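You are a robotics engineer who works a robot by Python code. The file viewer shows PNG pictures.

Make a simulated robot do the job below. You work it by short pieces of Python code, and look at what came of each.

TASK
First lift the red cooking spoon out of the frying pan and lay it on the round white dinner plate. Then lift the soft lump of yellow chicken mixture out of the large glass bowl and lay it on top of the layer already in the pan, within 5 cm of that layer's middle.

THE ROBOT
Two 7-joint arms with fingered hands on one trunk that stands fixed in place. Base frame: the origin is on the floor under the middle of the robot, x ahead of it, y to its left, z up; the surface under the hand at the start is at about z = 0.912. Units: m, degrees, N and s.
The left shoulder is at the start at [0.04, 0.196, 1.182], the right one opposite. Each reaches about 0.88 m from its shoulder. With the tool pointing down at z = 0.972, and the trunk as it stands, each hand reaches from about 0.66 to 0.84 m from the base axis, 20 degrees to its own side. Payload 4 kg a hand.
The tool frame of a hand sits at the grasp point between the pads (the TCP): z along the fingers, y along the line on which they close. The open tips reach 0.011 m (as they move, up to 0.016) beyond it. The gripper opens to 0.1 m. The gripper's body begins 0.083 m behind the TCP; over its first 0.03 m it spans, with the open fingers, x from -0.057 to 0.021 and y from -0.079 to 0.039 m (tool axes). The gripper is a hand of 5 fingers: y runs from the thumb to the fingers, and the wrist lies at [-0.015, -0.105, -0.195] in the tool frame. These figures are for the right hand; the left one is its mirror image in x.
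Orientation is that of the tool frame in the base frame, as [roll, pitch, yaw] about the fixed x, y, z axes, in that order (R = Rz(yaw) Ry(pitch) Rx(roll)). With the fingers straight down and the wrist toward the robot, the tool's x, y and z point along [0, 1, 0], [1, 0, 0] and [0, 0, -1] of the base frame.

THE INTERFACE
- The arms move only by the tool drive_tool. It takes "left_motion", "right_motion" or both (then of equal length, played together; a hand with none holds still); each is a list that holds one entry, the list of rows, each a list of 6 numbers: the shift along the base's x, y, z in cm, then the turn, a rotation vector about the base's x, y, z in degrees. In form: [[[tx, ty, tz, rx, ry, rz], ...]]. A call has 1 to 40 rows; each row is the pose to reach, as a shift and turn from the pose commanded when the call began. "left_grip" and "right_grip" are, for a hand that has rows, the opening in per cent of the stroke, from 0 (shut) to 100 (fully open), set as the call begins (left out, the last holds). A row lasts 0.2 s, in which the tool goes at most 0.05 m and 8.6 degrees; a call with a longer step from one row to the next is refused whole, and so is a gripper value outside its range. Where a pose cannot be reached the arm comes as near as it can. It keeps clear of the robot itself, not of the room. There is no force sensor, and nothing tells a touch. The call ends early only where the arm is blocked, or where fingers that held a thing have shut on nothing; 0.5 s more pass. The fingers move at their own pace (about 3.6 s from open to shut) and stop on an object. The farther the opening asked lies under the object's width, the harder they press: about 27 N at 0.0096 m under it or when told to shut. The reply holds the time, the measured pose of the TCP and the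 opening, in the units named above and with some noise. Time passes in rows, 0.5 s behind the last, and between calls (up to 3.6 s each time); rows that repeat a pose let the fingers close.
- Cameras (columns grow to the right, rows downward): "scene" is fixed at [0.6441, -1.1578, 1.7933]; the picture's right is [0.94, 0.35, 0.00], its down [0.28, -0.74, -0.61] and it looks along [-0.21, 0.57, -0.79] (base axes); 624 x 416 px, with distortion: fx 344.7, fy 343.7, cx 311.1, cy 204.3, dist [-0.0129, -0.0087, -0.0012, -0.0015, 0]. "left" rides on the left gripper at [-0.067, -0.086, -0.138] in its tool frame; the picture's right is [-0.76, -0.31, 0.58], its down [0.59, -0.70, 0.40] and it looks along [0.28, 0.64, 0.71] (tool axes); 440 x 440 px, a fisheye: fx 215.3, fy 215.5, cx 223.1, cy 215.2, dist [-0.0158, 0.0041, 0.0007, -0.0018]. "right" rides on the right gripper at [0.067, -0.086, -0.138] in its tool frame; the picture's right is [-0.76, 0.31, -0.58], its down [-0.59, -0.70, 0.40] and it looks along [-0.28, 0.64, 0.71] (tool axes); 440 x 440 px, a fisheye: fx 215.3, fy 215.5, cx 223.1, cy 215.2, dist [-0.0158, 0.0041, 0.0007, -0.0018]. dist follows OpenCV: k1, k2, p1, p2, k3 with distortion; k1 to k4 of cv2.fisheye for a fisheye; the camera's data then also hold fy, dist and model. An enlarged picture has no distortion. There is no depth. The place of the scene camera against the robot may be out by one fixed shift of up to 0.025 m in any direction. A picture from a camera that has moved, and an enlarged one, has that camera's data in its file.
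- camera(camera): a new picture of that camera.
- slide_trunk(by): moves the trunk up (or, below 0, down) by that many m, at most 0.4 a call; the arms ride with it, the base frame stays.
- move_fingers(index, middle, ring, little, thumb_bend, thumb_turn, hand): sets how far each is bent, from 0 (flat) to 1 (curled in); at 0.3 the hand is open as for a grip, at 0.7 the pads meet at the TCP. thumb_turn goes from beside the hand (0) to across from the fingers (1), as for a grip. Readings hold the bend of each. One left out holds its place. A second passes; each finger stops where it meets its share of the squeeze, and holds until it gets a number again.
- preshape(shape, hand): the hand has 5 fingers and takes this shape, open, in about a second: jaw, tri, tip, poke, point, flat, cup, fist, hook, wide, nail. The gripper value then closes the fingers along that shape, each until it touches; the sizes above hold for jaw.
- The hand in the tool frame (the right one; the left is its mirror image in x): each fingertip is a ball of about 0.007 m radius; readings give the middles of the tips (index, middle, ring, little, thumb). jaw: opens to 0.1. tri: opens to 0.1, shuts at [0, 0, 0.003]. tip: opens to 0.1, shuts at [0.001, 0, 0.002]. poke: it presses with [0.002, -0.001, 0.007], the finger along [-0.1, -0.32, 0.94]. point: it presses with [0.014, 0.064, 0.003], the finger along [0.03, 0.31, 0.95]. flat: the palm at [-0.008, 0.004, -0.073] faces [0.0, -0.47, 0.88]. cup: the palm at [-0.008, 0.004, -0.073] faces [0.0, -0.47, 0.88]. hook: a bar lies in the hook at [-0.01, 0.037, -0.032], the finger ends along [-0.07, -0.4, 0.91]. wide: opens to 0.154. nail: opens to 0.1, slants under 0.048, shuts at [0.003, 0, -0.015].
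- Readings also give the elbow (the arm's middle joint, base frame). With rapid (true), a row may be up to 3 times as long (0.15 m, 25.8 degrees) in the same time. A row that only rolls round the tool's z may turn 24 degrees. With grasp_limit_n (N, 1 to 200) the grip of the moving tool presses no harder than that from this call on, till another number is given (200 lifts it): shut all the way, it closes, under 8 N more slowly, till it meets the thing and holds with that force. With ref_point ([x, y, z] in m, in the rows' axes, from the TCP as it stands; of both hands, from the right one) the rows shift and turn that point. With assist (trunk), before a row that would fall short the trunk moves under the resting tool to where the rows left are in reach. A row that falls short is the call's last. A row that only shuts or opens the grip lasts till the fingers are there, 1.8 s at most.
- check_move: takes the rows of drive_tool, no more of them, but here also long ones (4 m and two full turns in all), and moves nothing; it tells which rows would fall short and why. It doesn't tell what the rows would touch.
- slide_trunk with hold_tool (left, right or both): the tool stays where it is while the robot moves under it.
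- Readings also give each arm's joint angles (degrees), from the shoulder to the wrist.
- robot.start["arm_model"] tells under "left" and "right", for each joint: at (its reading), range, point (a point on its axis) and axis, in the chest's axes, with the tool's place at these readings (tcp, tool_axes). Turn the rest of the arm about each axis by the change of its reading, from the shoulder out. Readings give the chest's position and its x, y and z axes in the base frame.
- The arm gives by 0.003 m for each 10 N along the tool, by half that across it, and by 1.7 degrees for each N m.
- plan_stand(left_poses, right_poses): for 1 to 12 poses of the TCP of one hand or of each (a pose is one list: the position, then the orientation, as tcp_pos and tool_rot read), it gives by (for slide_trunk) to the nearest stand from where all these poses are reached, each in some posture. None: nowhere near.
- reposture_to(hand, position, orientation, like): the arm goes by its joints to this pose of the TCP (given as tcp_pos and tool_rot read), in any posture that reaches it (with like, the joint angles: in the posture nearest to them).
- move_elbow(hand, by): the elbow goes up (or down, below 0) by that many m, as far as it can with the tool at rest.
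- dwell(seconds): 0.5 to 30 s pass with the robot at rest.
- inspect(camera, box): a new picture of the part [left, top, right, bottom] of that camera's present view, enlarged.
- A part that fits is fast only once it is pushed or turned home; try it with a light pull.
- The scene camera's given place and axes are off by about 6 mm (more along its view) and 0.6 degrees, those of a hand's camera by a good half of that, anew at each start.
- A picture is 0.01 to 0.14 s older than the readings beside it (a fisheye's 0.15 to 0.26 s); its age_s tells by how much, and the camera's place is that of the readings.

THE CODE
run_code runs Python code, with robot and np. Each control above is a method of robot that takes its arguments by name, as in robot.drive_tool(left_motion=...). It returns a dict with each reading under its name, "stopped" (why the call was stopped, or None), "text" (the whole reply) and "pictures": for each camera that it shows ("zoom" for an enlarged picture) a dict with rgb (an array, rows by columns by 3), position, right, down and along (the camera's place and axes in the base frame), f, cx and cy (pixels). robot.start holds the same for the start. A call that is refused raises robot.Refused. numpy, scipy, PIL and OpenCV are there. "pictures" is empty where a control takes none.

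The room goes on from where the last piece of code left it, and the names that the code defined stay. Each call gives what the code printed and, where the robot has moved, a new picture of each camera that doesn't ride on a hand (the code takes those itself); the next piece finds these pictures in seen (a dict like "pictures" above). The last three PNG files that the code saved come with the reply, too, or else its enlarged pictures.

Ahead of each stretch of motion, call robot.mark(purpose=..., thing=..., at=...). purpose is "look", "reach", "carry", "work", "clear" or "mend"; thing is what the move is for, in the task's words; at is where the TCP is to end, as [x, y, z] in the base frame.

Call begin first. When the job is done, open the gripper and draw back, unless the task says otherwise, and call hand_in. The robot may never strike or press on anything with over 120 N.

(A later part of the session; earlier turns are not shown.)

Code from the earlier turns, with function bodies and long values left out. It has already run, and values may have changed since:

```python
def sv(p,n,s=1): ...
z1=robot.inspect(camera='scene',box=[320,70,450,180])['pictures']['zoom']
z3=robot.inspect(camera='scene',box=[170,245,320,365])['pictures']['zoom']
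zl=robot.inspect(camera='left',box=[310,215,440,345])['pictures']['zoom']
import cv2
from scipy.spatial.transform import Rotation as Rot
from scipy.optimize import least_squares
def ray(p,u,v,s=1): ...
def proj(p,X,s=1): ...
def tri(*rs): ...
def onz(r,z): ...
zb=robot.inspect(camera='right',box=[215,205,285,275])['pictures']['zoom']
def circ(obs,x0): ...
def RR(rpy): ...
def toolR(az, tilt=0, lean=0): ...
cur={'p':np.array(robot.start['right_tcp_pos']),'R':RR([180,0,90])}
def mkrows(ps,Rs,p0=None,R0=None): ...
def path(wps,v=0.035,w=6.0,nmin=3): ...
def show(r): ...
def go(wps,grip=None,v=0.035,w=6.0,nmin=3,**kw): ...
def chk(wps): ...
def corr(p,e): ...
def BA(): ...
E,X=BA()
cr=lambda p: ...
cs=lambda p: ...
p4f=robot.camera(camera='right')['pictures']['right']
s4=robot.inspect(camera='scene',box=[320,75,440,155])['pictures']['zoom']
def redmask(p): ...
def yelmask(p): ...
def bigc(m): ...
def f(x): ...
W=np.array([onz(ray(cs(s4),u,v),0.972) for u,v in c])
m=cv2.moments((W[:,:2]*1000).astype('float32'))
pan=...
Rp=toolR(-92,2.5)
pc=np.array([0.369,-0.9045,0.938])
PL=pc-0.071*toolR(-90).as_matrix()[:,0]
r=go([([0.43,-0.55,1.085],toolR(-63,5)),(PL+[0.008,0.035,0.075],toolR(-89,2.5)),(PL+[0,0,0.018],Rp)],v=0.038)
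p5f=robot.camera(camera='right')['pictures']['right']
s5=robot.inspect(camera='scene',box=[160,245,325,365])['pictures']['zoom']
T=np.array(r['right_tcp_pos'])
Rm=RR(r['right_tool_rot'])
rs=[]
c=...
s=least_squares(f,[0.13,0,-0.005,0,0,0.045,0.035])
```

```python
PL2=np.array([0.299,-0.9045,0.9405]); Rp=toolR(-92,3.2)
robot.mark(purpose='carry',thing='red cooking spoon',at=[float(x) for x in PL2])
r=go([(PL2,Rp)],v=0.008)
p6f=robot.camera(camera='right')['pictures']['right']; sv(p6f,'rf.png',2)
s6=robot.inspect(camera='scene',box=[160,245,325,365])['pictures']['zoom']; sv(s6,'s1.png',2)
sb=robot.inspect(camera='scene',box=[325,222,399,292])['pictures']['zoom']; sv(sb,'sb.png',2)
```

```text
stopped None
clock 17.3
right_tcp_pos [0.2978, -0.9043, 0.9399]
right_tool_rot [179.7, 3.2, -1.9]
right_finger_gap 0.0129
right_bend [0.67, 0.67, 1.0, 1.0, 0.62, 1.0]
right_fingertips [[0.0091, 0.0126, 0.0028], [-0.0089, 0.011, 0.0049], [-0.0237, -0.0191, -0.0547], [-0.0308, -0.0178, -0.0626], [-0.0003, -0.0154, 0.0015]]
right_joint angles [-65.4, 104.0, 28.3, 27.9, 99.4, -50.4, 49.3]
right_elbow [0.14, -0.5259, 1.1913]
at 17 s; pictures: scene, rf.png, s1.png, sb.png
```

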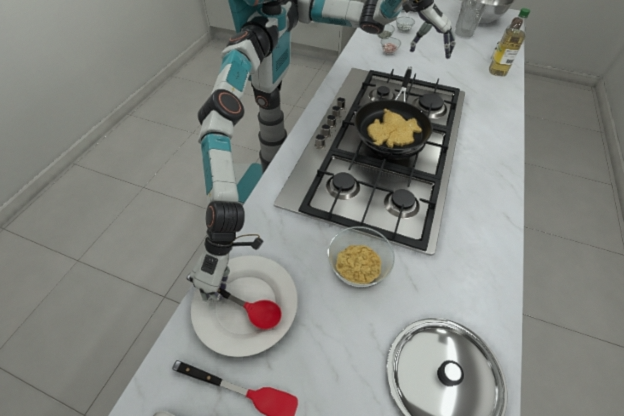

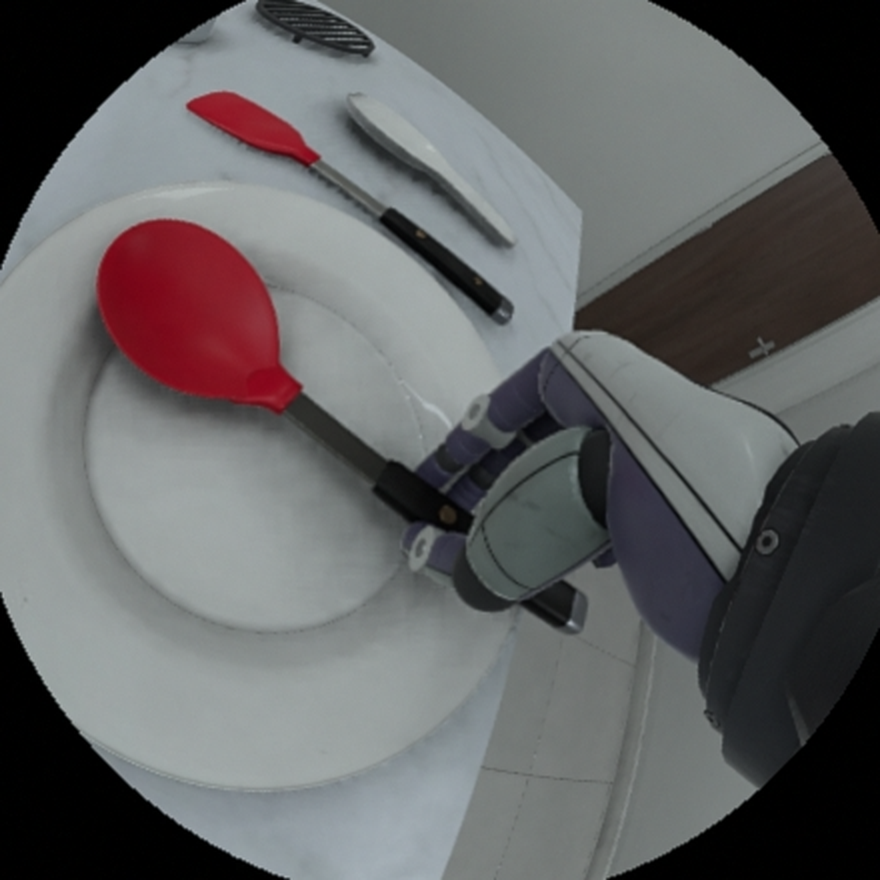

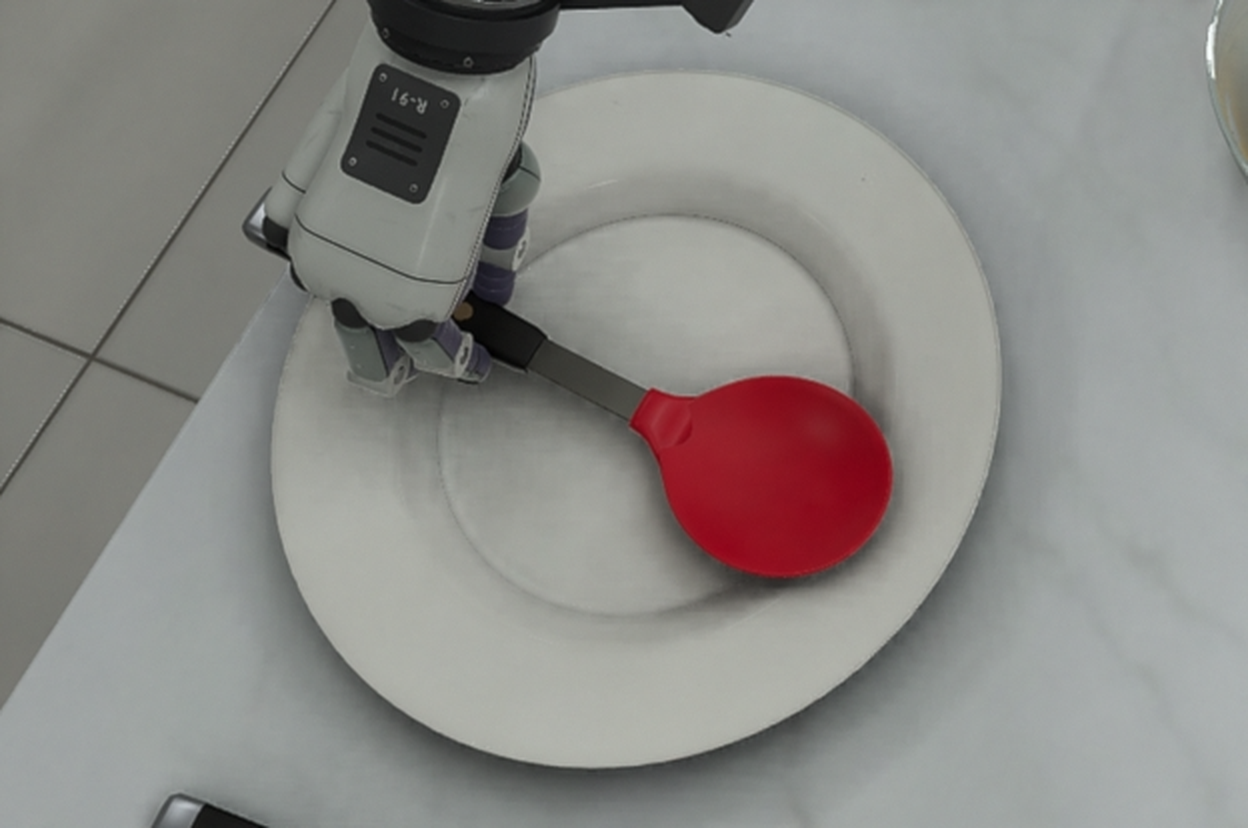

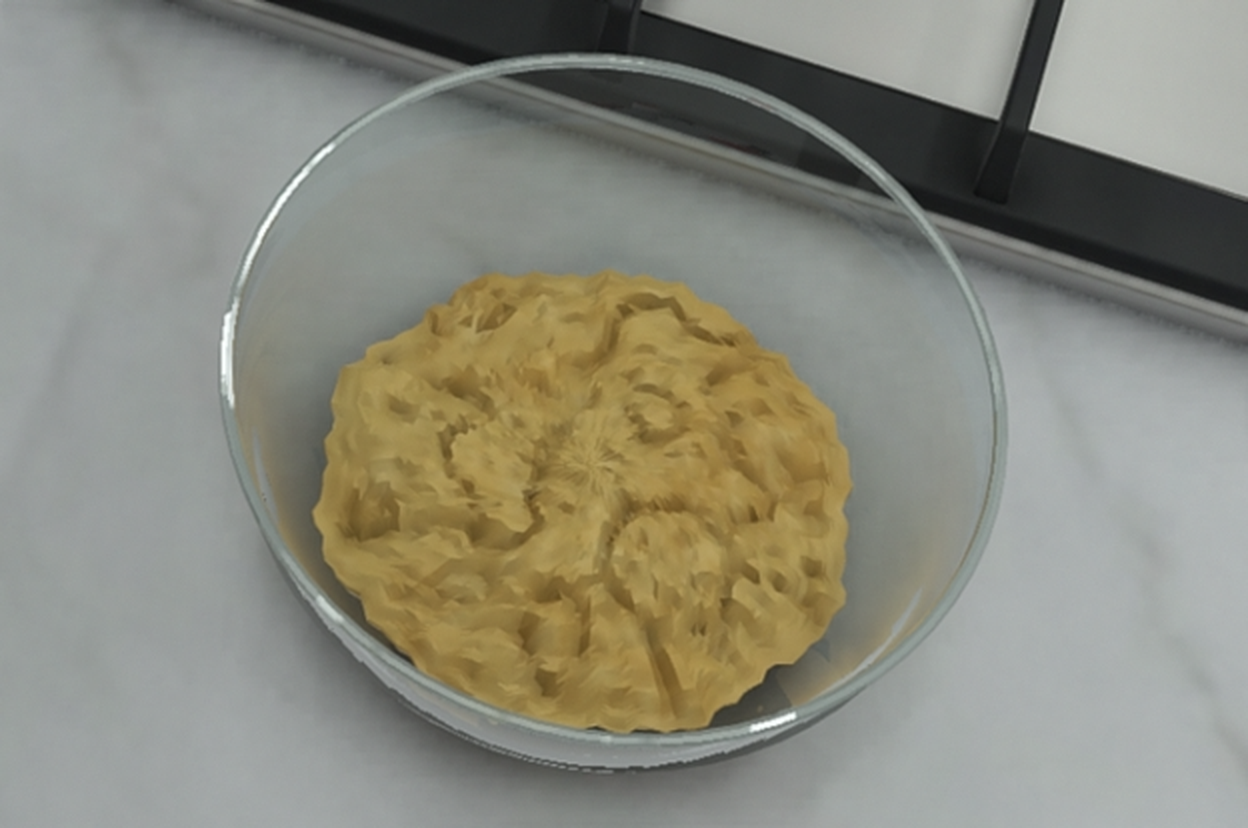

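```python
robot.mark(purpose='clear',thing='red cooking spoon',at=[float(x) for x in PL2+[0,0.01,0.05]])
r=robot.drive_tool(right_motion=[[[0,0,0,0,0,0]]],right_grip=32); show(r)
s7=robot.inspect(camera='scene',box=[160,245,325,365])['pictures']['zoom']; sv(s7,'s1.png',2)
p7f=robot.camera(camera='right')['pictures']['right']; sv(p7f,'rf.png',2)
bowl=circ([(cs(sb),2,[(226,370),(590,61),(1000,410),(640,740),(330,146),(880,175),(930,625),(330,610)]),(cr(zb),2,[(345,220),(298,345),(290,450),(305,575),(550,133)])],[.6,-.7,1.0,.09]);print('bowl',bowl)
for z in (0.94,0.95,0.96): print(onz(ray(cs(sb),592,463,2),z))
B=np.array([*bowl[0][:2],0.0])
for az in (-35,-42,-50):
    Rb=toolR(az); c=B+0.008*Rb.as_matrix()[:,0]
    ps,Rs=path([(PL2+[0.003,0.01,0.05],toolR(-90,2)),([0.45,-0.785,1.045],toolR(-66)),(c+[0,0,1.03],Rb),(c+[0,0,0.93],Rb)])
    print(az,len(ps),robot.check_move(right_motion=[mkrows(ps,Rs)])['text'])
```

```text
stopped None
clock 18.8
right_tcp_pos [0.2984, -0.9036, 0.9419]
right_tool_rot [-179.8, 3.3, -1.9]
right_finger_gap 0.0331
right_bend [0.57, 0.57, 0.94, 0.97, 0.57, 1.0]
right_fingertips [[0.0091, 0.023, 0.0036], [-0.0089, 0.0222, 0.0039], [-0.0228, -0.0169, -0.0428], [-0.033, -0.0156, -0.0522], [-0.0005, -0.0245, 0.0027]]
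right_joint angles [-67.6, 104.7, 29.1, 26.0, 102.0, -50.7, 47.6]
right_elbow [0.1439, -0.5257, 1.1929]
bowl (array([ 0.6123, -0.6911,  0.9844,  0.087 ]), np.float64(0.0016960250001553656))
[ 0.6124 -0.6878  0.94  ]
[ 0.6129 -0.6933  0.95  ]
[ 0.6133 -0.6988  0.96  ]
-35 18 right hand would fall short: row 17, 18 (row 17: joint 1, 5 at its end (1 is at the shoulder); short by 0.031 m and 0.0 degrees; another posture of the arm reaches the last pose; with assist the robot looks for a place from which the rows are in reach)
right fingertips at the last pose, as now bent (base frame): [[0.641, -0.69, 0.926], [0.63, -0.705, 0.926], [0.59, -0.694, 0.972], [0.585, -0.703, 0.981], [0.597, -0.671, 0.927]]
-42 18 right hand would fall short: row 17, 18 (row 17: joint 1 at its end (1 is at the shoulder); short by 0.027 m and 0.0 degrees; another posture of the arm reaches the last pose; with assist the robot looks for a place from which the rows are in reach)
right fingertips at the last pose, as now bent (base frame): [[0.64, -0.694, 0.926], [0.628, -0.707, 0.926], [0.589, -0.691, 0.972], [0.583, -0.699, 0.981], [0.599, -0.669, 0.927]]
-50 18 right hand would fall short: row 17, 18 (row 17: joint 1 at its end (1 is at the shoulder); short by 0.031 m and 0.0 degrees; another posture of the arm reaches the last pose; with assist the robot looks for a place from which the rows are in reach)
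right fingertips at the last pose, as now bent (base frame): [[0.64, -0.698, 0.926], [0.626, -0.709, 0.926], [0.59, -0.688, 0.972], [0.583, -0.695, 0.981], [0.603, -0.668, 0.927]]
at 19 s; pictures: scene, s1.png, rf.png
```

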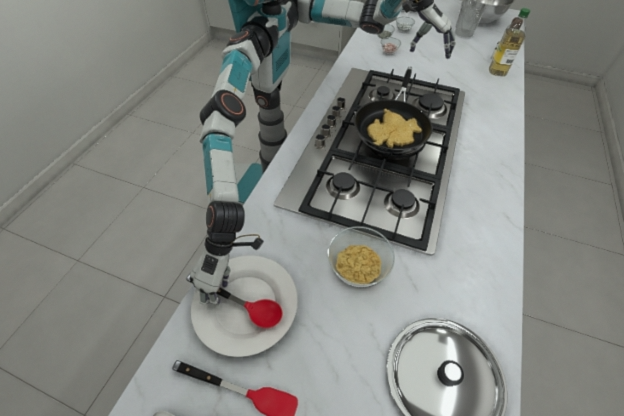

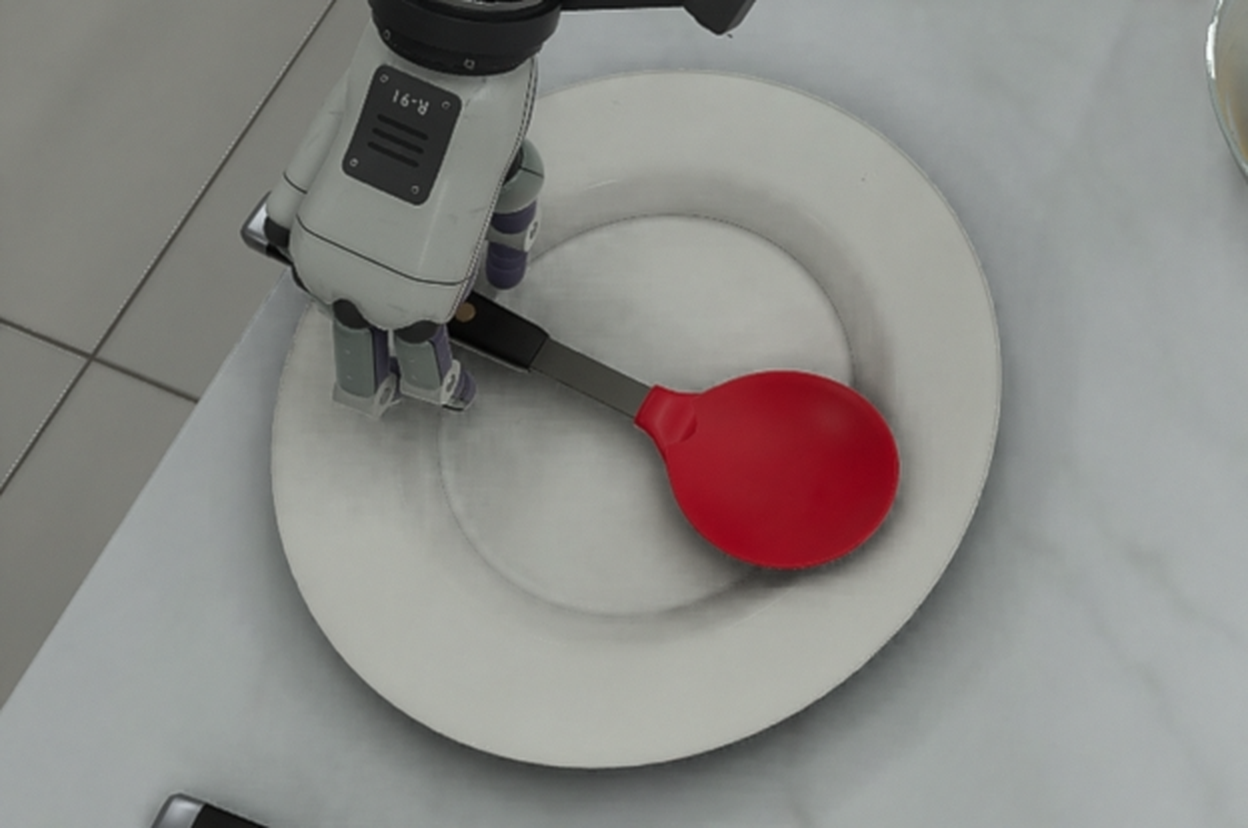

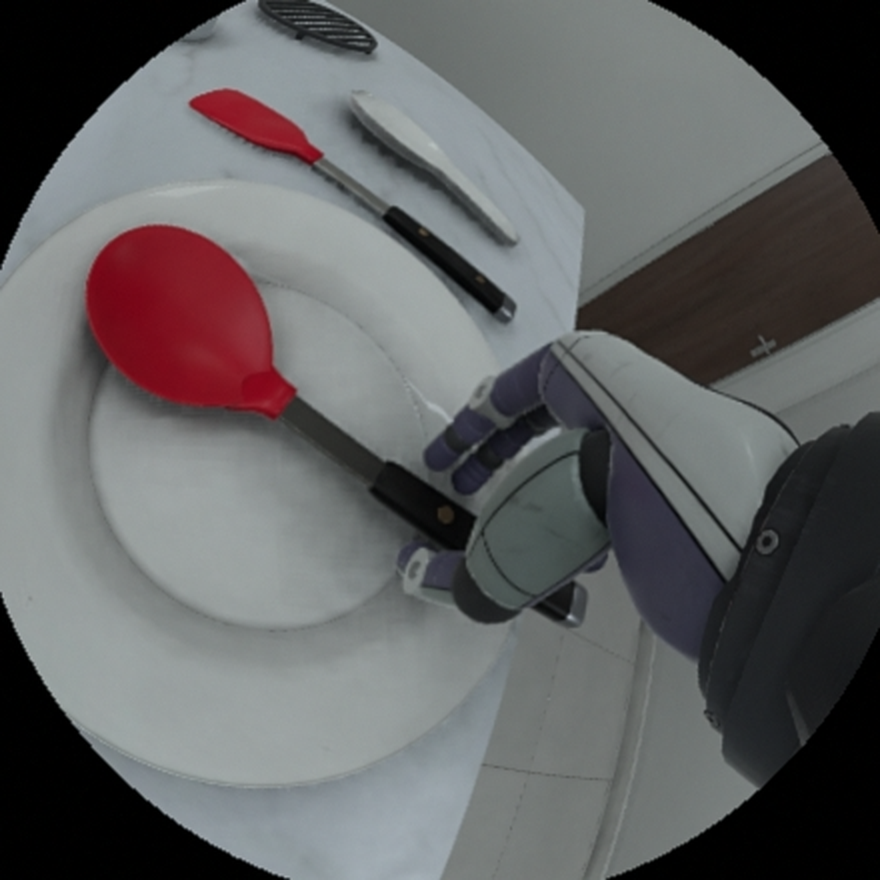

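```python
AM=robot.start['arm_model']['right']
print(r['chest position'],r['chest axes'],r['trunk travel left (down, up)'])
CP=np.array(r['chest position']);CA=np.array(r['chest axes']).T
def fk(q,AM=AM,full=False):
    Rr=np.eye(3);t=np.zeros(3);pts=[]
    for i in range(7):
        a=np.array(AM['axis'][i]);p=np.array(AM['point'][i]);pts.append(CP+CA@(Rr@p+t))
        Ri=Rot.from_rotvec(a/np.linalg.norm(a)*np.radians(q[i]-AM['at'][i])).as_matrix()
        t=t+Rr@(p-Ri@p);Rr=Rr@Ri
    P=CP+CA@(Rr@np.array(AM['tcp'])+t);M=CA@Rr@np.array(AM['tool_axes']).T
    return (P,Rot.from_matrix(M),np.array(pts)) if full else (P,Rot.from_matrix(M))
a,b=fk(r['right_joint angles']);print(a,b.as_euler('xyz',degrees=True))
lo,hi=np.array(AM['range']).T
def ik(P,R_,q0,fix=None):
    def f(q):
        a,b=fk(q); e=np.r_[(a-P)*1000,(b*R_.inv()).as_rotvec(degrees=True)*3,(q-q0)*0.002]
        return e if fix is None else np.r_[e,(q[fix[0]]-fix[1])]
    s=least_squares(f,np.clip(q0,lo+.1,hi-.1),bounds=(lo,hi)); return s.x,np.abs(s.fun[:6]).max()
Rb=toolR(-42); c=B+0.008*Rb.as_matrix()[:,0]
rng=np.random.default_rng(0)
sol=[]
for i in range(60):
    q,e=ik(c+[0,0,0.93],Rb,rng.uniform(lo,hi))
    if e<0.5: sol.append(q)
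for q in sorted(sol,key=lambda q:q[0]): print(np.round(q),fk(q,full=True)[2][3],round(np.minimum(q-lo,hi-q).min()))
```

```text
[0.0207, 0.0004, 1.1844] [[0.9976, 0.0001, -0.0687], [-0.0001, 1.0, 0.0002], [0.0687, -0.0002, 0.9976]] [-0.381, 0.366]
[ 0.2977 -0.9031  0.9427] [-179.8612    3.2336   -1.8635]
[  69.   45.  -10.   29. -158.   62. -171.] [ 0.2757 -0.435   1.1065] 1
[ 69.  39.  15.  29.   0. -63.   1.] [ 0.2906 -0.417   1.1001] 27
[ 69.  46. -16.  29.  27. -61.  10.] [ 0.2729 -0.4383  1.1084] 27
[ 69.  38.  17.  29.  -2. -63.   0.] [ 0.2921 -0.4154  1.1001] 27
[ 70.  38.  19.  29.  -3. -63.  -0.] [ 0.2932 -0.4142  1.1002] 27
[ 70.  47. -20.  29.  30. -61.  11.] [ 0.2711 -0.4406  1.1103] 27
[ 70.  48. -24.  29.  33. -60.  12.] [ 0.2694 -0.4428  1.1125] 27
[ 71.  49. -27.  29.  36. -60.  13.] [ 0.2682 -0.4445  1.1143] 27
[  71.   49.  -27.   29. -144.   60. -167.] [ 0.2684 -0.4445  1.115 ] 5
[ 72.  50. -34.  29.  41. -59.  14.] [ 0.2659 -0.4476  1.1184] 27
[ 73.  51. -41.  29.  46. -57.  16.] [ 0.2638 -0.4507  1.1232] 27
[  78.   53.  -58.   29. -121.   55. -162.] [ 0.261  -0.4556  1.1351] 10
[ 80.  54. -67.  29.  65. -53.  19.] [ 0.2598 -0.4577  1.1411] 27
[ 81.  54. -71.  29.  67. -52.  20.] [ 0.2596 -0.4582  1.1435] 27
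[ 82.  28.  73.  29. 125.  55. 164.] [ 0.3249 -0.3824  1.1311] 8
[ 83.  28.  76.  29. 122.  55. 164.] [ 0.3259 -0.3816  1.134 ] 8
[  85.   55.  -83.   29. -104.   50. -159.] [ 0.26   -0.459   1.1524] 13
[ 86.  27.  85.  29. 112.  52. 162.] [ 0.3283 -0.3802  1.1435] 10
[ 87.  27.  89.  29. -72. -51. -19.] [ 0.3292 -0.3796  1.1474] 27
[  87.   55.  -90.   29.  -99.   49. -159.] [ 0.2605 -0.4592  1.1573] 13
[ 88.  27.  91.  29. 105.  50. 161.] [ 0.3293 -0.38    1.1504] 11
[ 88.  55. -93.  29.  83. -48.  21.] [ 0.2604 -0.4595  1.1592] 27
[ 88.  27.  94.  29. 103.  50. 161.] [ 0.3295 -0.38    1.1527] 11
[ 90.  55. -98.  29.  86. -47.  21.] [ 0.2609 -0.4593  1.1624] 27
[ 90.  28.  99.  29.  96.  48. 161.] [ 0.3297 -0.3807  1.1591] 11
[ 90.  27. 101.  29. -85. -47. -20.] [ 0.33   -0.3805  1.1604] 27
[ 91.  28. 101.  29. -86. -47. -20.] [ 0.3299 -0.3807  1.1613] 27
[  91.   55. -102.   29.  -91.   46. -159.] [ 0.2618 -0.4587  1.1651] 13
[ 91.  28. 102.  29.  94.  47. 161.] [ 0.3297 -0.3812  1.1619] 11
[  95.   54. -114.   29.   98.  -44.   21.] [ 0.2638 -0.4575  1.1735] 27
[ 95.  29. 115.  29.  79.  43. 161.] [ 0.3279 -0.385   1.1749] 11
[  96.   54. -118.   29.  -79.   43. -159.] [ 0.2652 -0.4564  1.1761] 13
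[ 100.   52. -133.   29.  114.  -40.   20.] [ 0.2694 -0.4528  1.1856] 14
[ 102.   33.  142.   29. -137.  -36.  -13.] [ 0.3169 -0.4004  1.1972] 5
[103.  35. 147.  29.  36.  35. 169.] [ 0.3142 -0.4038  1.1993] 0
[103.  35. 147.  29.  36.  35. 169.] [ 0.3142 -0.4038  1.1993] 0
[ 103.   35.  147.   29. -144.  -35.  -11.] [ 0.3143 -0.4036  1.1996] 0
at 19 s; pictures: none, as the robot has not moved
```

```python
q0=np.array(r['right_joint angles'])
U=np.array([0.32,-0.87,1.05]);RU=toolR(-84,0)
qs,e=ik(U,RU,q0);print(qs,e)
for j3 in (-60,-30,0,20):
    qe,e=ik(c+[0,0,1.05],Rb,np.array([75,50,j3,35,40,-60,10.]),fix=(2,j3));print('end',np.round(qe),e)
    for t in np.linspace(0,1,7):
        a,b,pts=fk(qs+(qe-qs)*t,full=True);print('  ',a,np.round(b.as_euler('xyz',degrees=True)),pts[3])
# on to the pan in that posture
for az in (-20,0,15):
    q,e=ik(np.array([0.577,-0.148,0.99]),toolR(az),np.array([60,40,-40,90,50,-90,10.]));print(az,np.round(q),e,fk(q,full=True)[2][[3,5]])
```

```text
[-36.8979  92.1182  51.5685  47.7104  58.4485 -71.8611  44.8976] 0.00022441171584729685
end [ 92.  53. -60.  29.  55. -66.  15.] 4.2895940287254154e-05
   [ 0.32 -0.87  1.05] [-180.    0.    6.] [ 0.0784 -0.5376  1.1986]
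   [ 0.2736 -0.88    0.9922] [-175.   -1.    4.] [ 0.0612 -0.539   1.166 ]
   [ 0.2814 -0.859   0.9209] [-169.   -2.    7.] [ 0.0718 -0.5341  1.1278]
   [ 0.3423 -0.8164  0.8711] [-165.   -3.   15.] [ 0.1096 -0.5227  1.1005]
   [ 0.4372 -0.7652  0.8696] [-165.   -5.   25.] [ 0.1652 -0.5052  1.0984]
   [ 0.5385 -0.7182  0.9291] [-170.   -5.   38.] [ 0.2232 -0.4824  1.129 ]
   [ 0.6176 -0.6852  1.05  ] [180.   0.  48.] [ 0.2661 -0.4556  1.191 ]
end [ 85.  49. -30.  29.  32. -71.  10.] 6.440347333755986e-05
   [ 0.32 -0.87  1.05] [-180.    0.    6.] [ 0.0784 -0.5376  1.1986]
   [ 0.2654 -0.8877  1.0028] [-176.   -1.    4.] [ 0.0587 -0.5391  1.1642]
   [ 0.265  -0.8737  0.9353] [-171.   -1.    6.] [ 0.0678 -0.5337  1.1231]
   [ 0.3213 -0.8362  0.8831] [-167.   -3.   13.] [ 0.1057 -0.5213  1.0921]
   [ 0.4178 -0.7858  0.8762] [-166.   -4.   24.] [ 0.1638 -0.5021  1.0859]
   [ 0.5268 -0.7329  0.9311] [-171.   -4.   36.] [ 0.2268 -0.4765  1.113 ]
   [ 0.6176 -0.6852  1.05  ] [180.  -0.  48.] [ 0.2772 -0.4455  1.1737]
end [ 83.  43.  -0.  29.   6. -73.   3.] 0.00013349470639170767
   [ 0.32 -0.87  1.05] [-180.    0.    6.] [ 0.0784 -0.5376  1.1986]
   [ 0.2549 -0.8969  1.0123] [-178.   -1.    3.] [ 0.0553 -0.539   1.1604]
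   [ 0.2451 -0.8889  0.9445] [-174.   -1.    4.] [ 0.0642 -0.5323  1.1143]
   [ 0.2981 -0.8541  0.8865] [-169.   -2.   11.] [ 0.1051 -0.5174  1.0789]
   [ 0.3986 -0.8026  0.8735] [-168.   -4.   22.] [ 0.1686 -0.4947  1.0705]
   [ 0.5167 -0.744   0.9266] [-171.   -4.   35.] [ 0.2381 -0.4646  1.0988]
   [ 0.6176 -0.6852  1.05  ] [180.  -0.  48.] [ 0.2939 -0.4279  1.1639]
end [ 84.  38.  20.  29. -13. -73.  -3.] 0.00017351306741957462
   [ 0.32 -0.87  1.05] [-180.    0.    6.] [ 0.0784 -0.5376  1.1986]
   [ 0.2472 -0.9043  1.0196] [-180.   -1.    3.] [ 0.0529 -0.5389  1.1574]
   [ 0.2302 -0.9006  0.9504] [-175.   -2.    3.] [ 0.0624 -0.5309  1.1074]
   [ 0.2811 -0.8668  0.8863] [-171.   -3.    9.] [ 0.1068 -0.5138  1.0694]
   [ 0.3855 -0.8134  0.8682] [-169.   -4.   20.] [ 0.1754 -0.4881  1.0614]
   [ 0.5107 -0.7503  0.921 ] [-172.   -4.   34.] [ 0.2492 -0.4543  1.0934]
   [ 0.6176 -0.6852  1.05  ] [180.  -0.  48.] [ 0.3065 -0.4133  1.1649]
-20 [  57.   27.  -40.  108.   23. -111.   58.] 8.071699424030207e-05 [[ 0.3051 -0.3337  1.0118]
 [ 0.473  -0.1262  1.185 ]]
0 [ 56.  33. -38. 109.  35. -99.  43.] 5.866722171035316e-05 [[ 0.2908 -0.3643  1.0177]
 [ 0.4718 -0.163   1.1849]]
15 [ 56.  36. -37. 108.  45. -91.  29.] 3.473557113125603e-05 [[ 0.2827 -0.3815  1.0242]
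 [ 0.4793 -0.1897  1.1849]]
at 19 s; pictures: none, as the robot has not moved
```

```python
for dz in (0.05,0.08,0.11,0.14):
    print('dz',dz)
    for nm,P_,R_ in [('bowl',c+[0,0,0.928],Rb),('bowlup',c+[0,0,1.05],Rb),('pan0',np.array([0.577,-0.148,0.985]),toolR(0)),('pan15',np.array([0.577,-0.148,0.985]),toolR(15))]:
        best=None
        for j3 in range(-30,90,10):
            q,e=ik(P_+[0,0,dz],R_,np.array([-55,125,j3,50,100,-60,40.]),fix=(2,j3))
            m=np.minimum(q-lo,hi-q).min()
            if e<0.5 and (best is None or m>best[0]): best=(round(m),np.round(q))
        print('  ',nm,best)
eul=lambda R_:[float(x) for x in R_.as_euler('xyz',degrees=True)]
print(robot.plan_stand(right_poses=[[*map(float,c+[0,0,0.928]),*eul(Rb)],[0.577,-0.148,0.985,*eul(toolR(0))]])['text'])
```

```text
dz 0.05
   bowl None
   bowlup (4, array([-62., 137.,  10.,  19., 150., -54.,   6.]))
   pan0 (9, array([-57., 137.,  60., 109.,  71., -59.,  73.]))
   pan15 (9, array([-50., 138.,  50., 107.,  81., -44.,  55.]))
dz 0.08
   bowl (2, array([-64., 134.,  10.,  31., 147., -40.,  12.]))
   bowlup None
   pan0 (9, array([-53., 138.,  60., 108.,  76., -60.,  70.]))
   pan15 (12, array([-54., 135.,  60., 106.,  82., -52.,  50.]))
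dz 0.11
   bowl (5, array([-61., 137.,   0.,  30., 158., -43.,   7.]))
   bowlup None
   pan0 (9, array([-57., 136.,  70., 106.,  77., -67.,  66.]))
   pan15 (12, array([-50., 135.,  60., 105.,  87., -53.,  47.]))
dz 0.14
   bowl (6, array([-60., 136.,  10.,  26., 147., -48.,   9.]))
   bowlup None
   pan0 (10, array([-53., 137.,  70., 104.,  81., -69.,  63.]))
   pan15 (12, array([-54., 134.,  70., 103.,  87., -61.,  44.]))
by: None
at 19 s; pictures: scene
```

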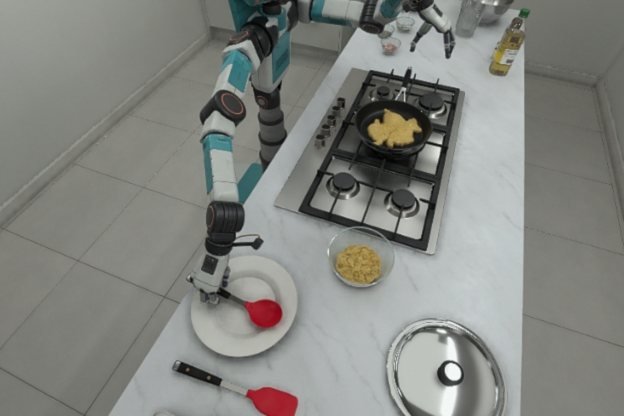

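```python
for U,RU in [(np.array([0.32,-0.875,1.02]),toolR(-86)),(np.array([0.36,-0.85,1.04]),toolR(-80)),(np.array([0.42,-0.81,1.045]),toolR(-70))]:
    q,e=ik(U,RU,q0);print('U',U,np.round(q))
    for j1 in range(-50,111,20):
        q,e=ik(U,RU,q,fix=(0,j1));print('   ',np.round(q),round(e,2),fk(q,full=True)[2][3])
```

```text
U [ 0.32  -0.875  1.02 ] [-40.  93.  46.  46.  63. -67.  49.]
    [-50.  93.  58.  46.  61. -68.  49.] 0.0 [ 0.0828 -0.5373  1.1944]
    [-30.  94.  34.  46.  65. -66.  49.] 0.0 [ 0.0825 -0.537   1.2012]
    [-10.  99.   0.  47.  78. -60.  52.] 0.53 [ 0.0833 -0.5343  1.2293]
    [ 10.  90.  -0.  50.  59. -68.  50.] 2.75 [ 0.0703 -0.5388  1.1882]
    [ 31.  81.  -0.  47.  41. -76.  42.] 0.91 [ 0.0905 -0.5349  1.151 ]
    [ 50.  86. -32.  46.  52. -72.  46.] 0.0 [ 0.0859 -0.537   1.1752]
    [ 70.  87. -56.  46.  56. -70.  47.] 0.0 [ 0.0843 -0.5373  1.1825]
    [ 90.  88. -78.  46.  58. -69.  48.] 0.0 [ 0.0836 -0.5373  1.1867]
    [ 110.   88. -100.   46.   59.  -69.   48.] 0.0 [ 0.0832 -0.5373  1.1903]
U [ 0.36 -0.85  1.04] [-36.  96.  42.  49.  66. -68.  47.]
    [-50.  95.  59.  49.  62. -69.  47.] 0.0 [ 0.0932 -0.5354  1.2029]
    [-30.  97.  33.  49.  68. -67.  48.] 0.0 [ 0.0926 -0.5345  1.2157]
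    [-12. 103.  -0.  51.  81. -59.  51.] 1.61 [ 0.09   -0.5302  1.2483]
    [  9.  92.  -0.  56.  61. -68.  50.] 5.79 [ 0.0693 -0.5384  1.2006]
    [ 33.  80.  -0.  54.  41. -78.  41.] 3.51 [ 0.0945 -0.5339  1.1478]
    [ 50.  81. -20.  49.  43. -77.  40.] 0.0 [ 0.1053 -0.5331  1.1604]
    [ 70.  85. -49.  49.  52. -74.  44.] 0.0 [ 0.0978 -0.5352  1.1795]
    [ 90.  86. -74.  49.  56. -72.  45.] 0.0 [ 0.0956 -0.5356  1.1882]
    [110.  86. -97.  49.  59. -71.  46.] 0.0 [ 0.0942 -0.5356  1.1951]
U [ 0.42  -0.81   1.045] [-36. 101.  34.  52.  75. -63.  45.]
    [-50.  99.  56.  52.  68. -66.  44.] 0.0 [ 0.1124 -0.531   1.2147]
    [-30. 103.  23.  52.  80. -60.  46.] 0.0 [ 0.1145 -0.5266  1.2436]
    [-17. 108.  -0.  57.  88. -53.  50.] 4.36 [ 0.1052 -0.5227  1.2697]
    [  4.  95.  -0.  64.  66. -62.  51.] 12.58 [ 0.0705 -0.5374  1.2143]
    [ 38.  75.  -0.  60.  37. -79.  36.] 6.61 [ 0.1158 -0.5269  1.1267]
    [ 51.  69.  -0.  53.  27. -83.  28.] 0.49 [ 0.1516 -0.5155  1.1207]
    [ 70.  80. -45.  53.  51. -75.  39.] 0.0 [ 0.1212 -0.5302  1.1709]
    [ 90.  82. -73.  53.  57. -72.  41.] 0.0 [ 0.1162 -0.5316  1.1873]
    [110.  82. -98.  53.  63. -69.  43.] 0.0 [ 0.1137 -0.5318  1.2001]
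at 19 s; pictures: none, as the robot has not moved
```

```python
for U1,R1 in [(np.array([0.30,-0.885,1.03]),toolR(-90,1)),(np.array([0.32,-0.875,1.045]),toolR(-86,1))]:
    ps,Rs=path([(PL2+[0,0.003,0.035],toolR(-92,3)),(U1,R1)]); q=q0
    for p_,R_ in zip(ps,Rs): q,e=ik(p_,R_,q)
    qs=q; print('start',np.round(qs))
    for U2,R2 in [(np.array([0.39,-0.83,1.06]),toolR(-75)),(np.array([0.44,-0.80,1.065]),toolR(-68))]:
        qe,e=ik(U2,R2,np.array([85,82,-70,53,57,-72,41.]),fix=(0,85));print(' end',np.round(qe),e)
        for t in np.linspace(0,1,7):
            a,b,pts=fk(qs+(qe-qs)*t,full=True);print('    ',a,np.round(b.as_euler('xyz',degrees=True)))
```

```text
start [-20.  96.  20.  43.  68. -67.  51.]
 end [ 85.  83. -62.  51.  53. -75.  41.] 1.8706517112437967e-05
     [ 0.3   -0.885  1.03 ] [-180.    1.   -0.]
     [ 0.2867 -0.8855  1.0256] [-179.    1.    0.]
     [ 0.287  -0.8799  1.0166] [-178.    1.    1.]
     [ 0.3011 -0.8697  1.01  ] [-177.    1.    4.]
     [ 0.3266 -0.8567  1.0124] [-177.    0.    7.]
     [ 0.3583 -0.8428  1.0283] [-178.   -0.   11.]
     [ 0.39 -0.83  1.06] [180.  -0.  15.]
 end [ 85.  78. -59.  50.  52. -76.  37.] 3.765163516516124e-05
     [ 0.3   -0.885  1.03 ] [-180.    1.   -0.]
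     [ 0.2862 -0.8837  1.0181] [-178.    1.    1.]
     [ 0.2915 -0.8743  1.0021] [-176.    1.    3.]
     [ 0.3153 -0.8587  0.9919] [-175.    0.    6.]
     [ 0.3532 -0.8394  0.9958] [-175.   -0.   11.]
     [ 0.3977 -0.819   1.0194] [-176.   -0.   17.]
     [ 0.44  -0.8    1.065] [180.  -0.  22.]
start [-18.  99.  15.  44.  73. -66.  49.]
 end [ 85.  83. -62.  51.  53. -75.  41.] 1.8706517112437967e-05
     [ 0.32  -0.875  1.045] [-180.    1.    4.]
     [ 0.2968 -0.8804  1.0397] [-179.    1.    3.]
     [ 0.2896 -0.8779  1.0274] [-178.    1.    3.]
     [ 0.2994 -0.8693  1.0166] [-177.    0.    5.]
     [ 0.3233 -0.8569  1.0149] [-176.    0.    8.]
     [ 0.3559 -0.8431  1.0284] [-177.   -0.   11.]
     [ 0.39 -0.83  1.06] [180.  -0.  15.]
 end [ 85.  78. -59.  50.  52. -76.  37.] 3.765163516516124e-05
     [ 0.32  -0.875  1.045] [-180.    1.    4.]
     [ 0.2968 -0.8787  1.0324] [-178.    1.    3.]
     [ 0.2948 -0.8724  1.0133] [-177.    1.    5.]
     [ 0.3142 -0.8584  0.9988] [-175.    0.    8.]
     [ 0.3504 -0.8398  0.9988] [-175.   -0.   12.]
     [ 0.3956 -0.8194  1.0198] [-176.   -0.   17.]
     [ 0.44  -0.8    1.065] [180.  -0.  22.]
at 19 s; pictures: none, as the robot has not moved
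```

```python
U1=np.array([0.30,-0.89,1.015]);R1=toolR(-90,1)
robot.mark(purpose='clear',thing='red cooking spoon',at=[float(x) for x in U1])
r=go([(PL2+[0,0.002,0.03],toolR(-92,3)),(U1,R1)],v=0.03)
U2=np.array([0.39,-0.83,1.06]);R2=toolR(-75)
qe,e=ik(U2,R2,np.array([90,83,-70,51,55,-72,41.]),fix=(0,90))
robot.mark(purpose='reach',thing='lump of yellow chicken mixture',at=[float(x) for x in c+[0,0,0.935]])
r=robot.reposture_to(hand='right',position=[float(x) for x in U2],orientation=eul(R2),like=[float(x) for x in qe]); show(r)
cur['p']=U2;cur['R']=R2
for az in (-35,-42,-50):
    Rb=toolR(az); c=B+0.008*Rb.as_matrix()[:,0]
    ps,Rs=path([(c+[0,0,1.03],Rb),(c+[0,0,0.925],Rb)])
    print(az,len(ps),robot.check_move(right_motion=[mkrows(ps,Rs)])['text'])
p8f=robot.camera(camera='right')['pictures']['right']; sv(p8f,'rf.png',2)
```

```text
stopped None
clock 21.2
right_tcp_pos [0.297, -0.8918, 1.0165]
right_tool_rot [-179.9, 0.8, -0.1]
right_finger_gap 0.0304
right_bend [0.57, 0.57, 0.94, 0.96, 0.57, 1.0]
right_fingertips [[0.0091, 0.023, 0.0036], [-0.0089, 0.0222, 0.0039], [-0.0233, -0.0177, -0.0407], [-0.0332, -0.0162, -0.0485], [-0.0005, -0.0245, 0.0027]]
right_joint angles [-23.0, 97.6, 15.9, 40.7, 74.8, -62.7, 50.4]
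right_elbow [0.0917, -0.5365, 1.2159]
stopped None
clock 25.3
right_tcp_pos [0.3904, -0.8298, 1.0607]
right_tool_rot [180.0, -0.1, 14.9]
right_finger_gap 0.0304
right_bend [0.57, 0.57, 0.94, 0.96, 0.57, 1.0]
right_fingertips [[0.0091, 0.023, 0.0036], [-0.0089, 0.0222, 0.0039], [-0.0233, -0.0177, -0.0407], [-0.0332, -0.0162, -0.0485], [-0.0005, -0.0245, 0.0027]]
right_joint angles [84.6, 83.3, -61.7, 51.0, 52.9, -75.5, 40.9]
right_elbow [0.1078, -0.5328, 1.1858]
-35 13 every row is in reach
right fingertips at the last pose, as now bent (base frame): [[0.641, -0.69, 0.921], [0.631, -0.705, 0.921], [0.59, -0.694, 0.966], [0.585, -0.702, 0.974], [0.597, -0.671, 0.922]]
-42 13 every row is in reach
right fingertips at the last pose, as now bent (base frame): [[0.641, -0.694, 0.921], [0.629, -0.707, 0.921], [0.59, -0.691, 0.966], [0.584, -0.699, 0.974], [0.6, -0.669, 0.922]]
-50 13 every row is in reach
right fingertips at the last pose, as now bent (base frame): [[0.64, -0.698, 0.921], [0.626, -0.709, 0.921], [0.59, -0.688, 0.966], [0.583, -0.695, 0.974], [0.603, -0.668, 0.922]]
at 25 s; pictures: scene, rf.png
```

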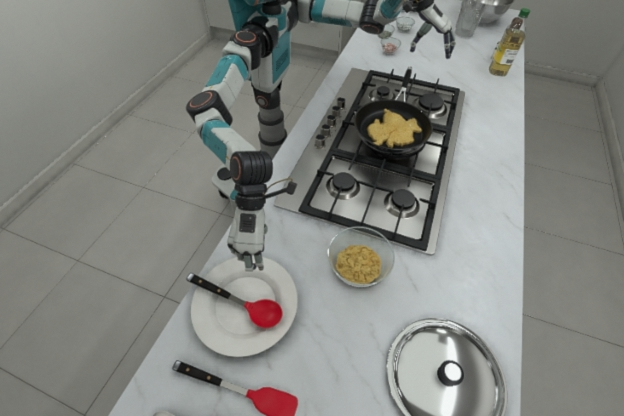

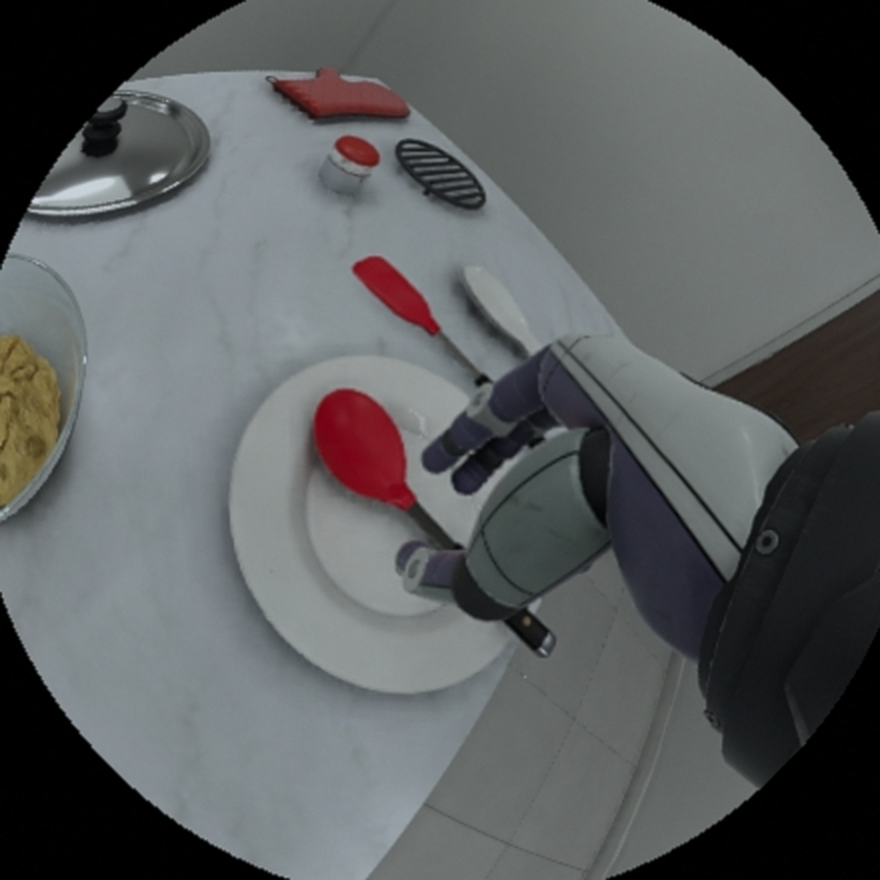

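```python
z8=robot.inspect(camera='right',box=[0,120,110,270])['pictures']['zoom']; sv(z8,'z8.png',2)
Rb=toolR(-42); c=B+0.008*Rb.as_matrix()[:,0]
robot.mark(purpose='reach',thing='lump of yellow chicken mixture',at=[float(x) for x in c+[0,0,0.935]])
r=robot.preshape(shape='wide',hand='right'); show(r)
r=go([(np.array([0.555,-0.735,1.052]),toolR(-51)),(c+[0,0,1.025],Rb)],grip=76)
p9f=robot.camera(camera='right')['pictures']['right']; sv(p9f,'rf.png',2)
s9=robot.inspect(camera='scene',box=[290,185,440,300])['pictures']['zoom']; sv(s9,'s1.png',2)
```

```text
stopped None
clock 26.2
right_tcp_pos [0.3896, -0.8305, 1.0601]
right_tool_rot [-179.9, 0.0, 14.9]
right_finger_gap 0.1424
right_bend [0.13, 0.15, 0.14, 0.07, 0.0, 1.0]
right_fingertips [[0.006, 0.0799, -0.0183], [-0.0104, 0.081, -0.0143], [-0.0268, 0.0798, -0.0158], [-0.0482, 0.0688, -0.0327], [-0.001, -0.083, -0.0115]]
right_joint angles [84.5, 83.3, -61.6, 51.0, 52.9, -75.5, 40.9]
right_elbow [0.1101, -0.5349, 1.1842]
stopped None
clock 28.7
right_tcp_pos [0.6186, -0.6847, 1.0242]
right_tool_rot [-179.6, 0.1, 47.7]
right_finger_gap 0.118
right_bend [0.26, 0.25, 0.25, 0.19, 0.0, 1.0]
right_fingertips [[0.0061, 0.0639, -0.0054], [-0.0114, 0.066, -0.0014], [-0.0283, 0.065, -0.0053], [-0.0428, 0.062, -0.0268], [-0.0003, -0.0666, -0.0015]]
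right_joint angles [88.8, 54.2, -60.6, 30.2, 56.1, -64.4, 17.0]
right_elbow [0.2625, -0.4606, 1.1759]
at 29 s; pictures: scene, z8.png, rf.png, s1.png
```

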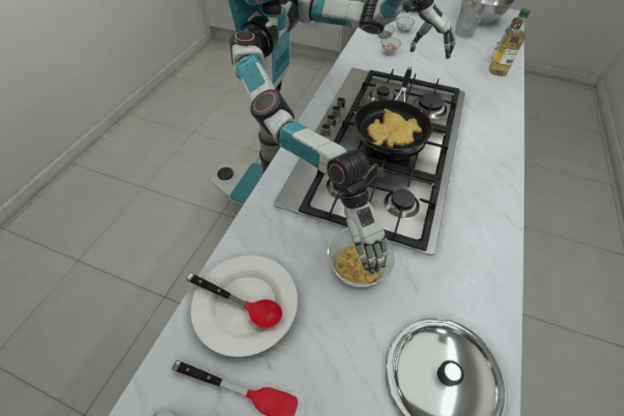

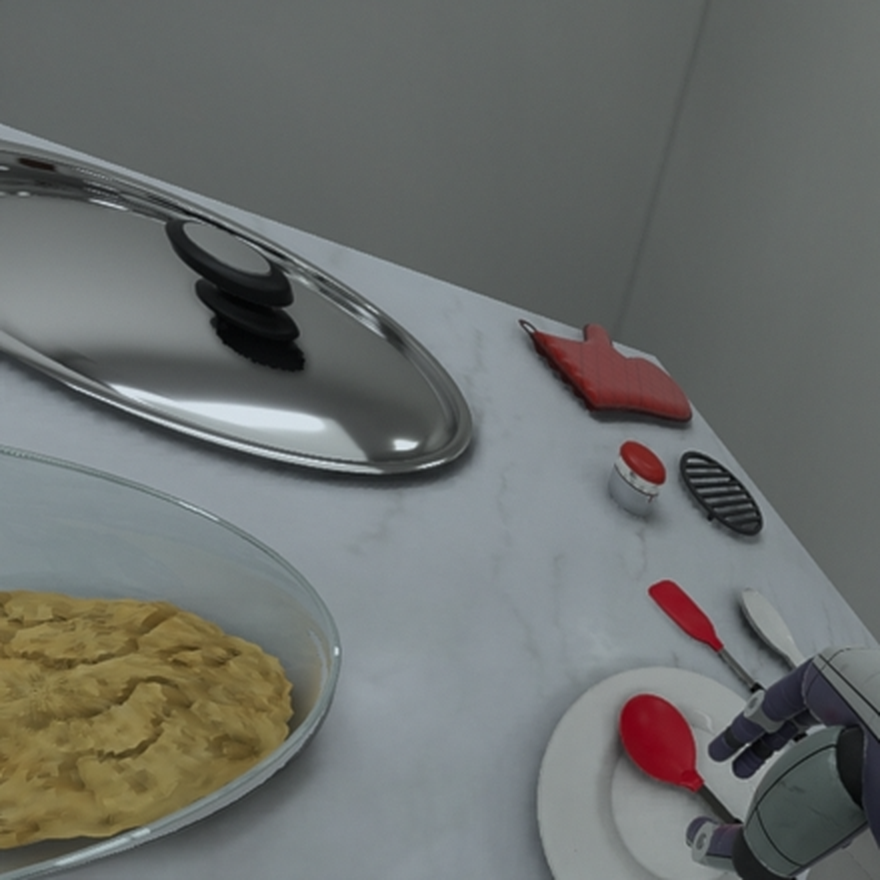

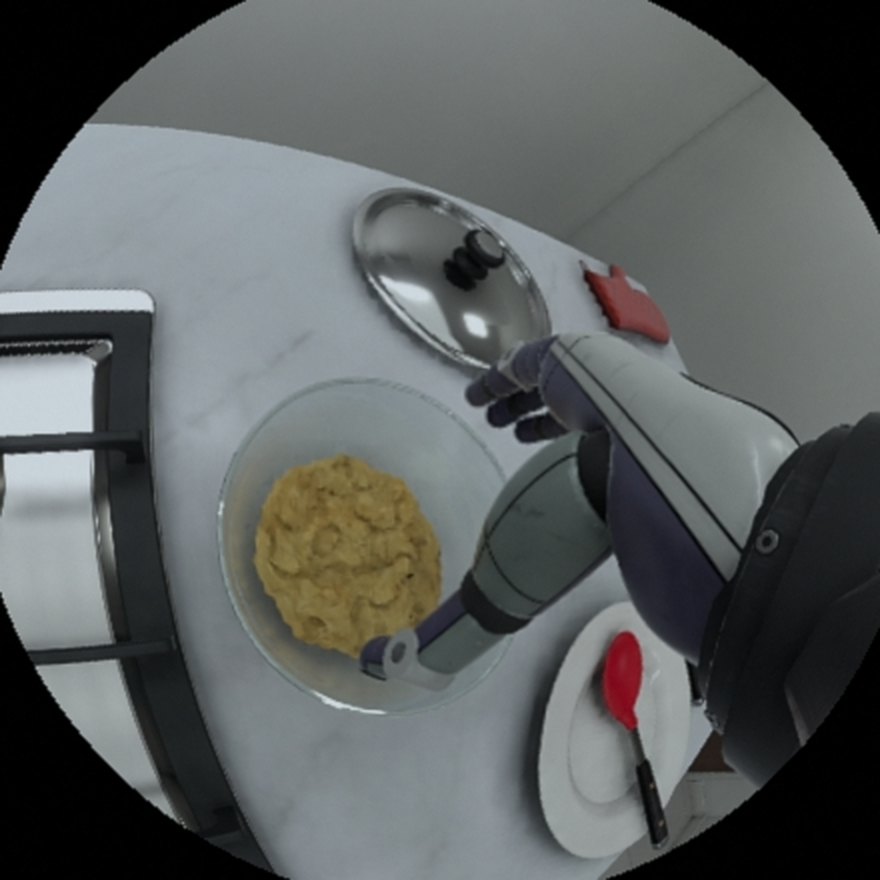

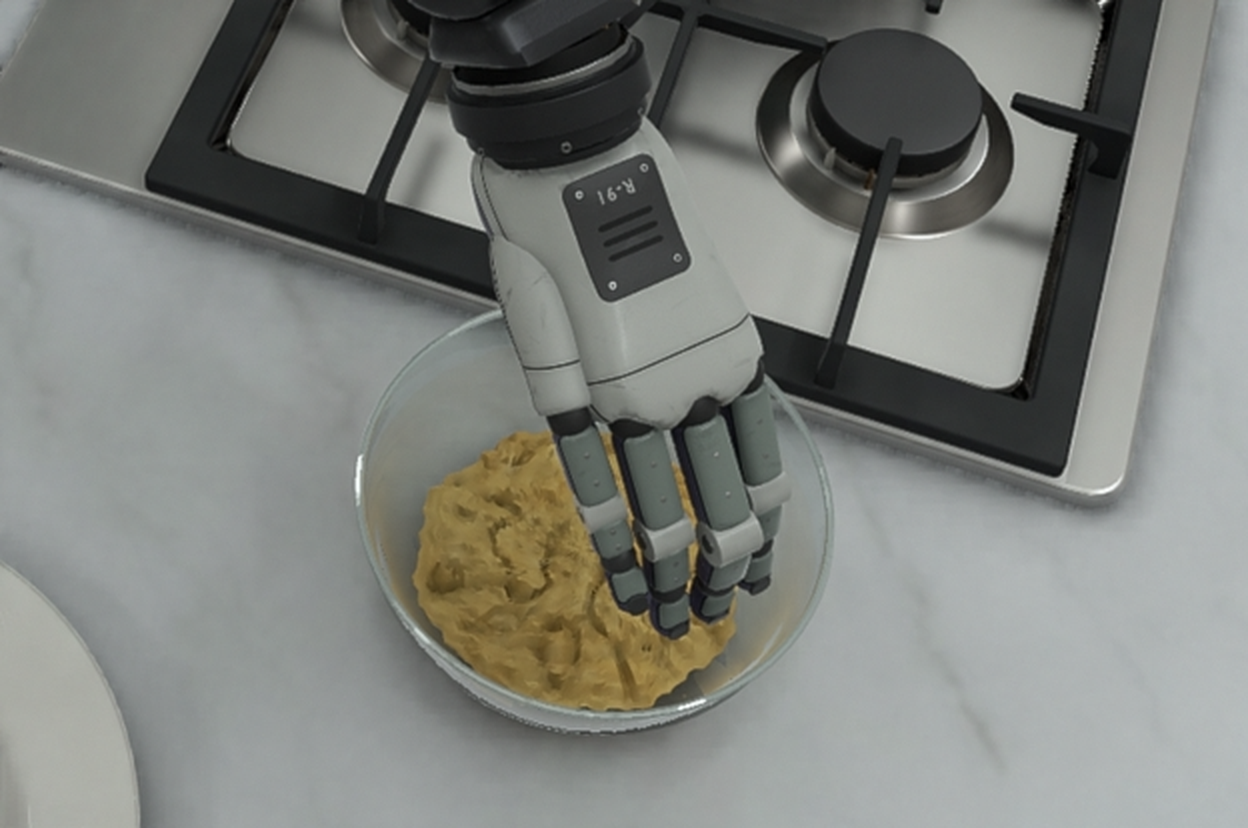

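```python
z9=robot.inspect(camera='right',box=[95,180,275,365])['pictures']['zoom']; sv(z9,'z9.png',2.5)
z9b=robot.inspect(camera='right',box=[115,218,230,335])['pictures']['zoom']; sv(z9b,'z9b.png',2.5)
a=np.array(sb['rgb']).astype(float); a=np.clip((a-80)*2.6,0,255); sv({'rgb':a},'sbc.png',2)
```

```text
at 29 s; pictures: z9.png, z9b.png, sbc.png
```

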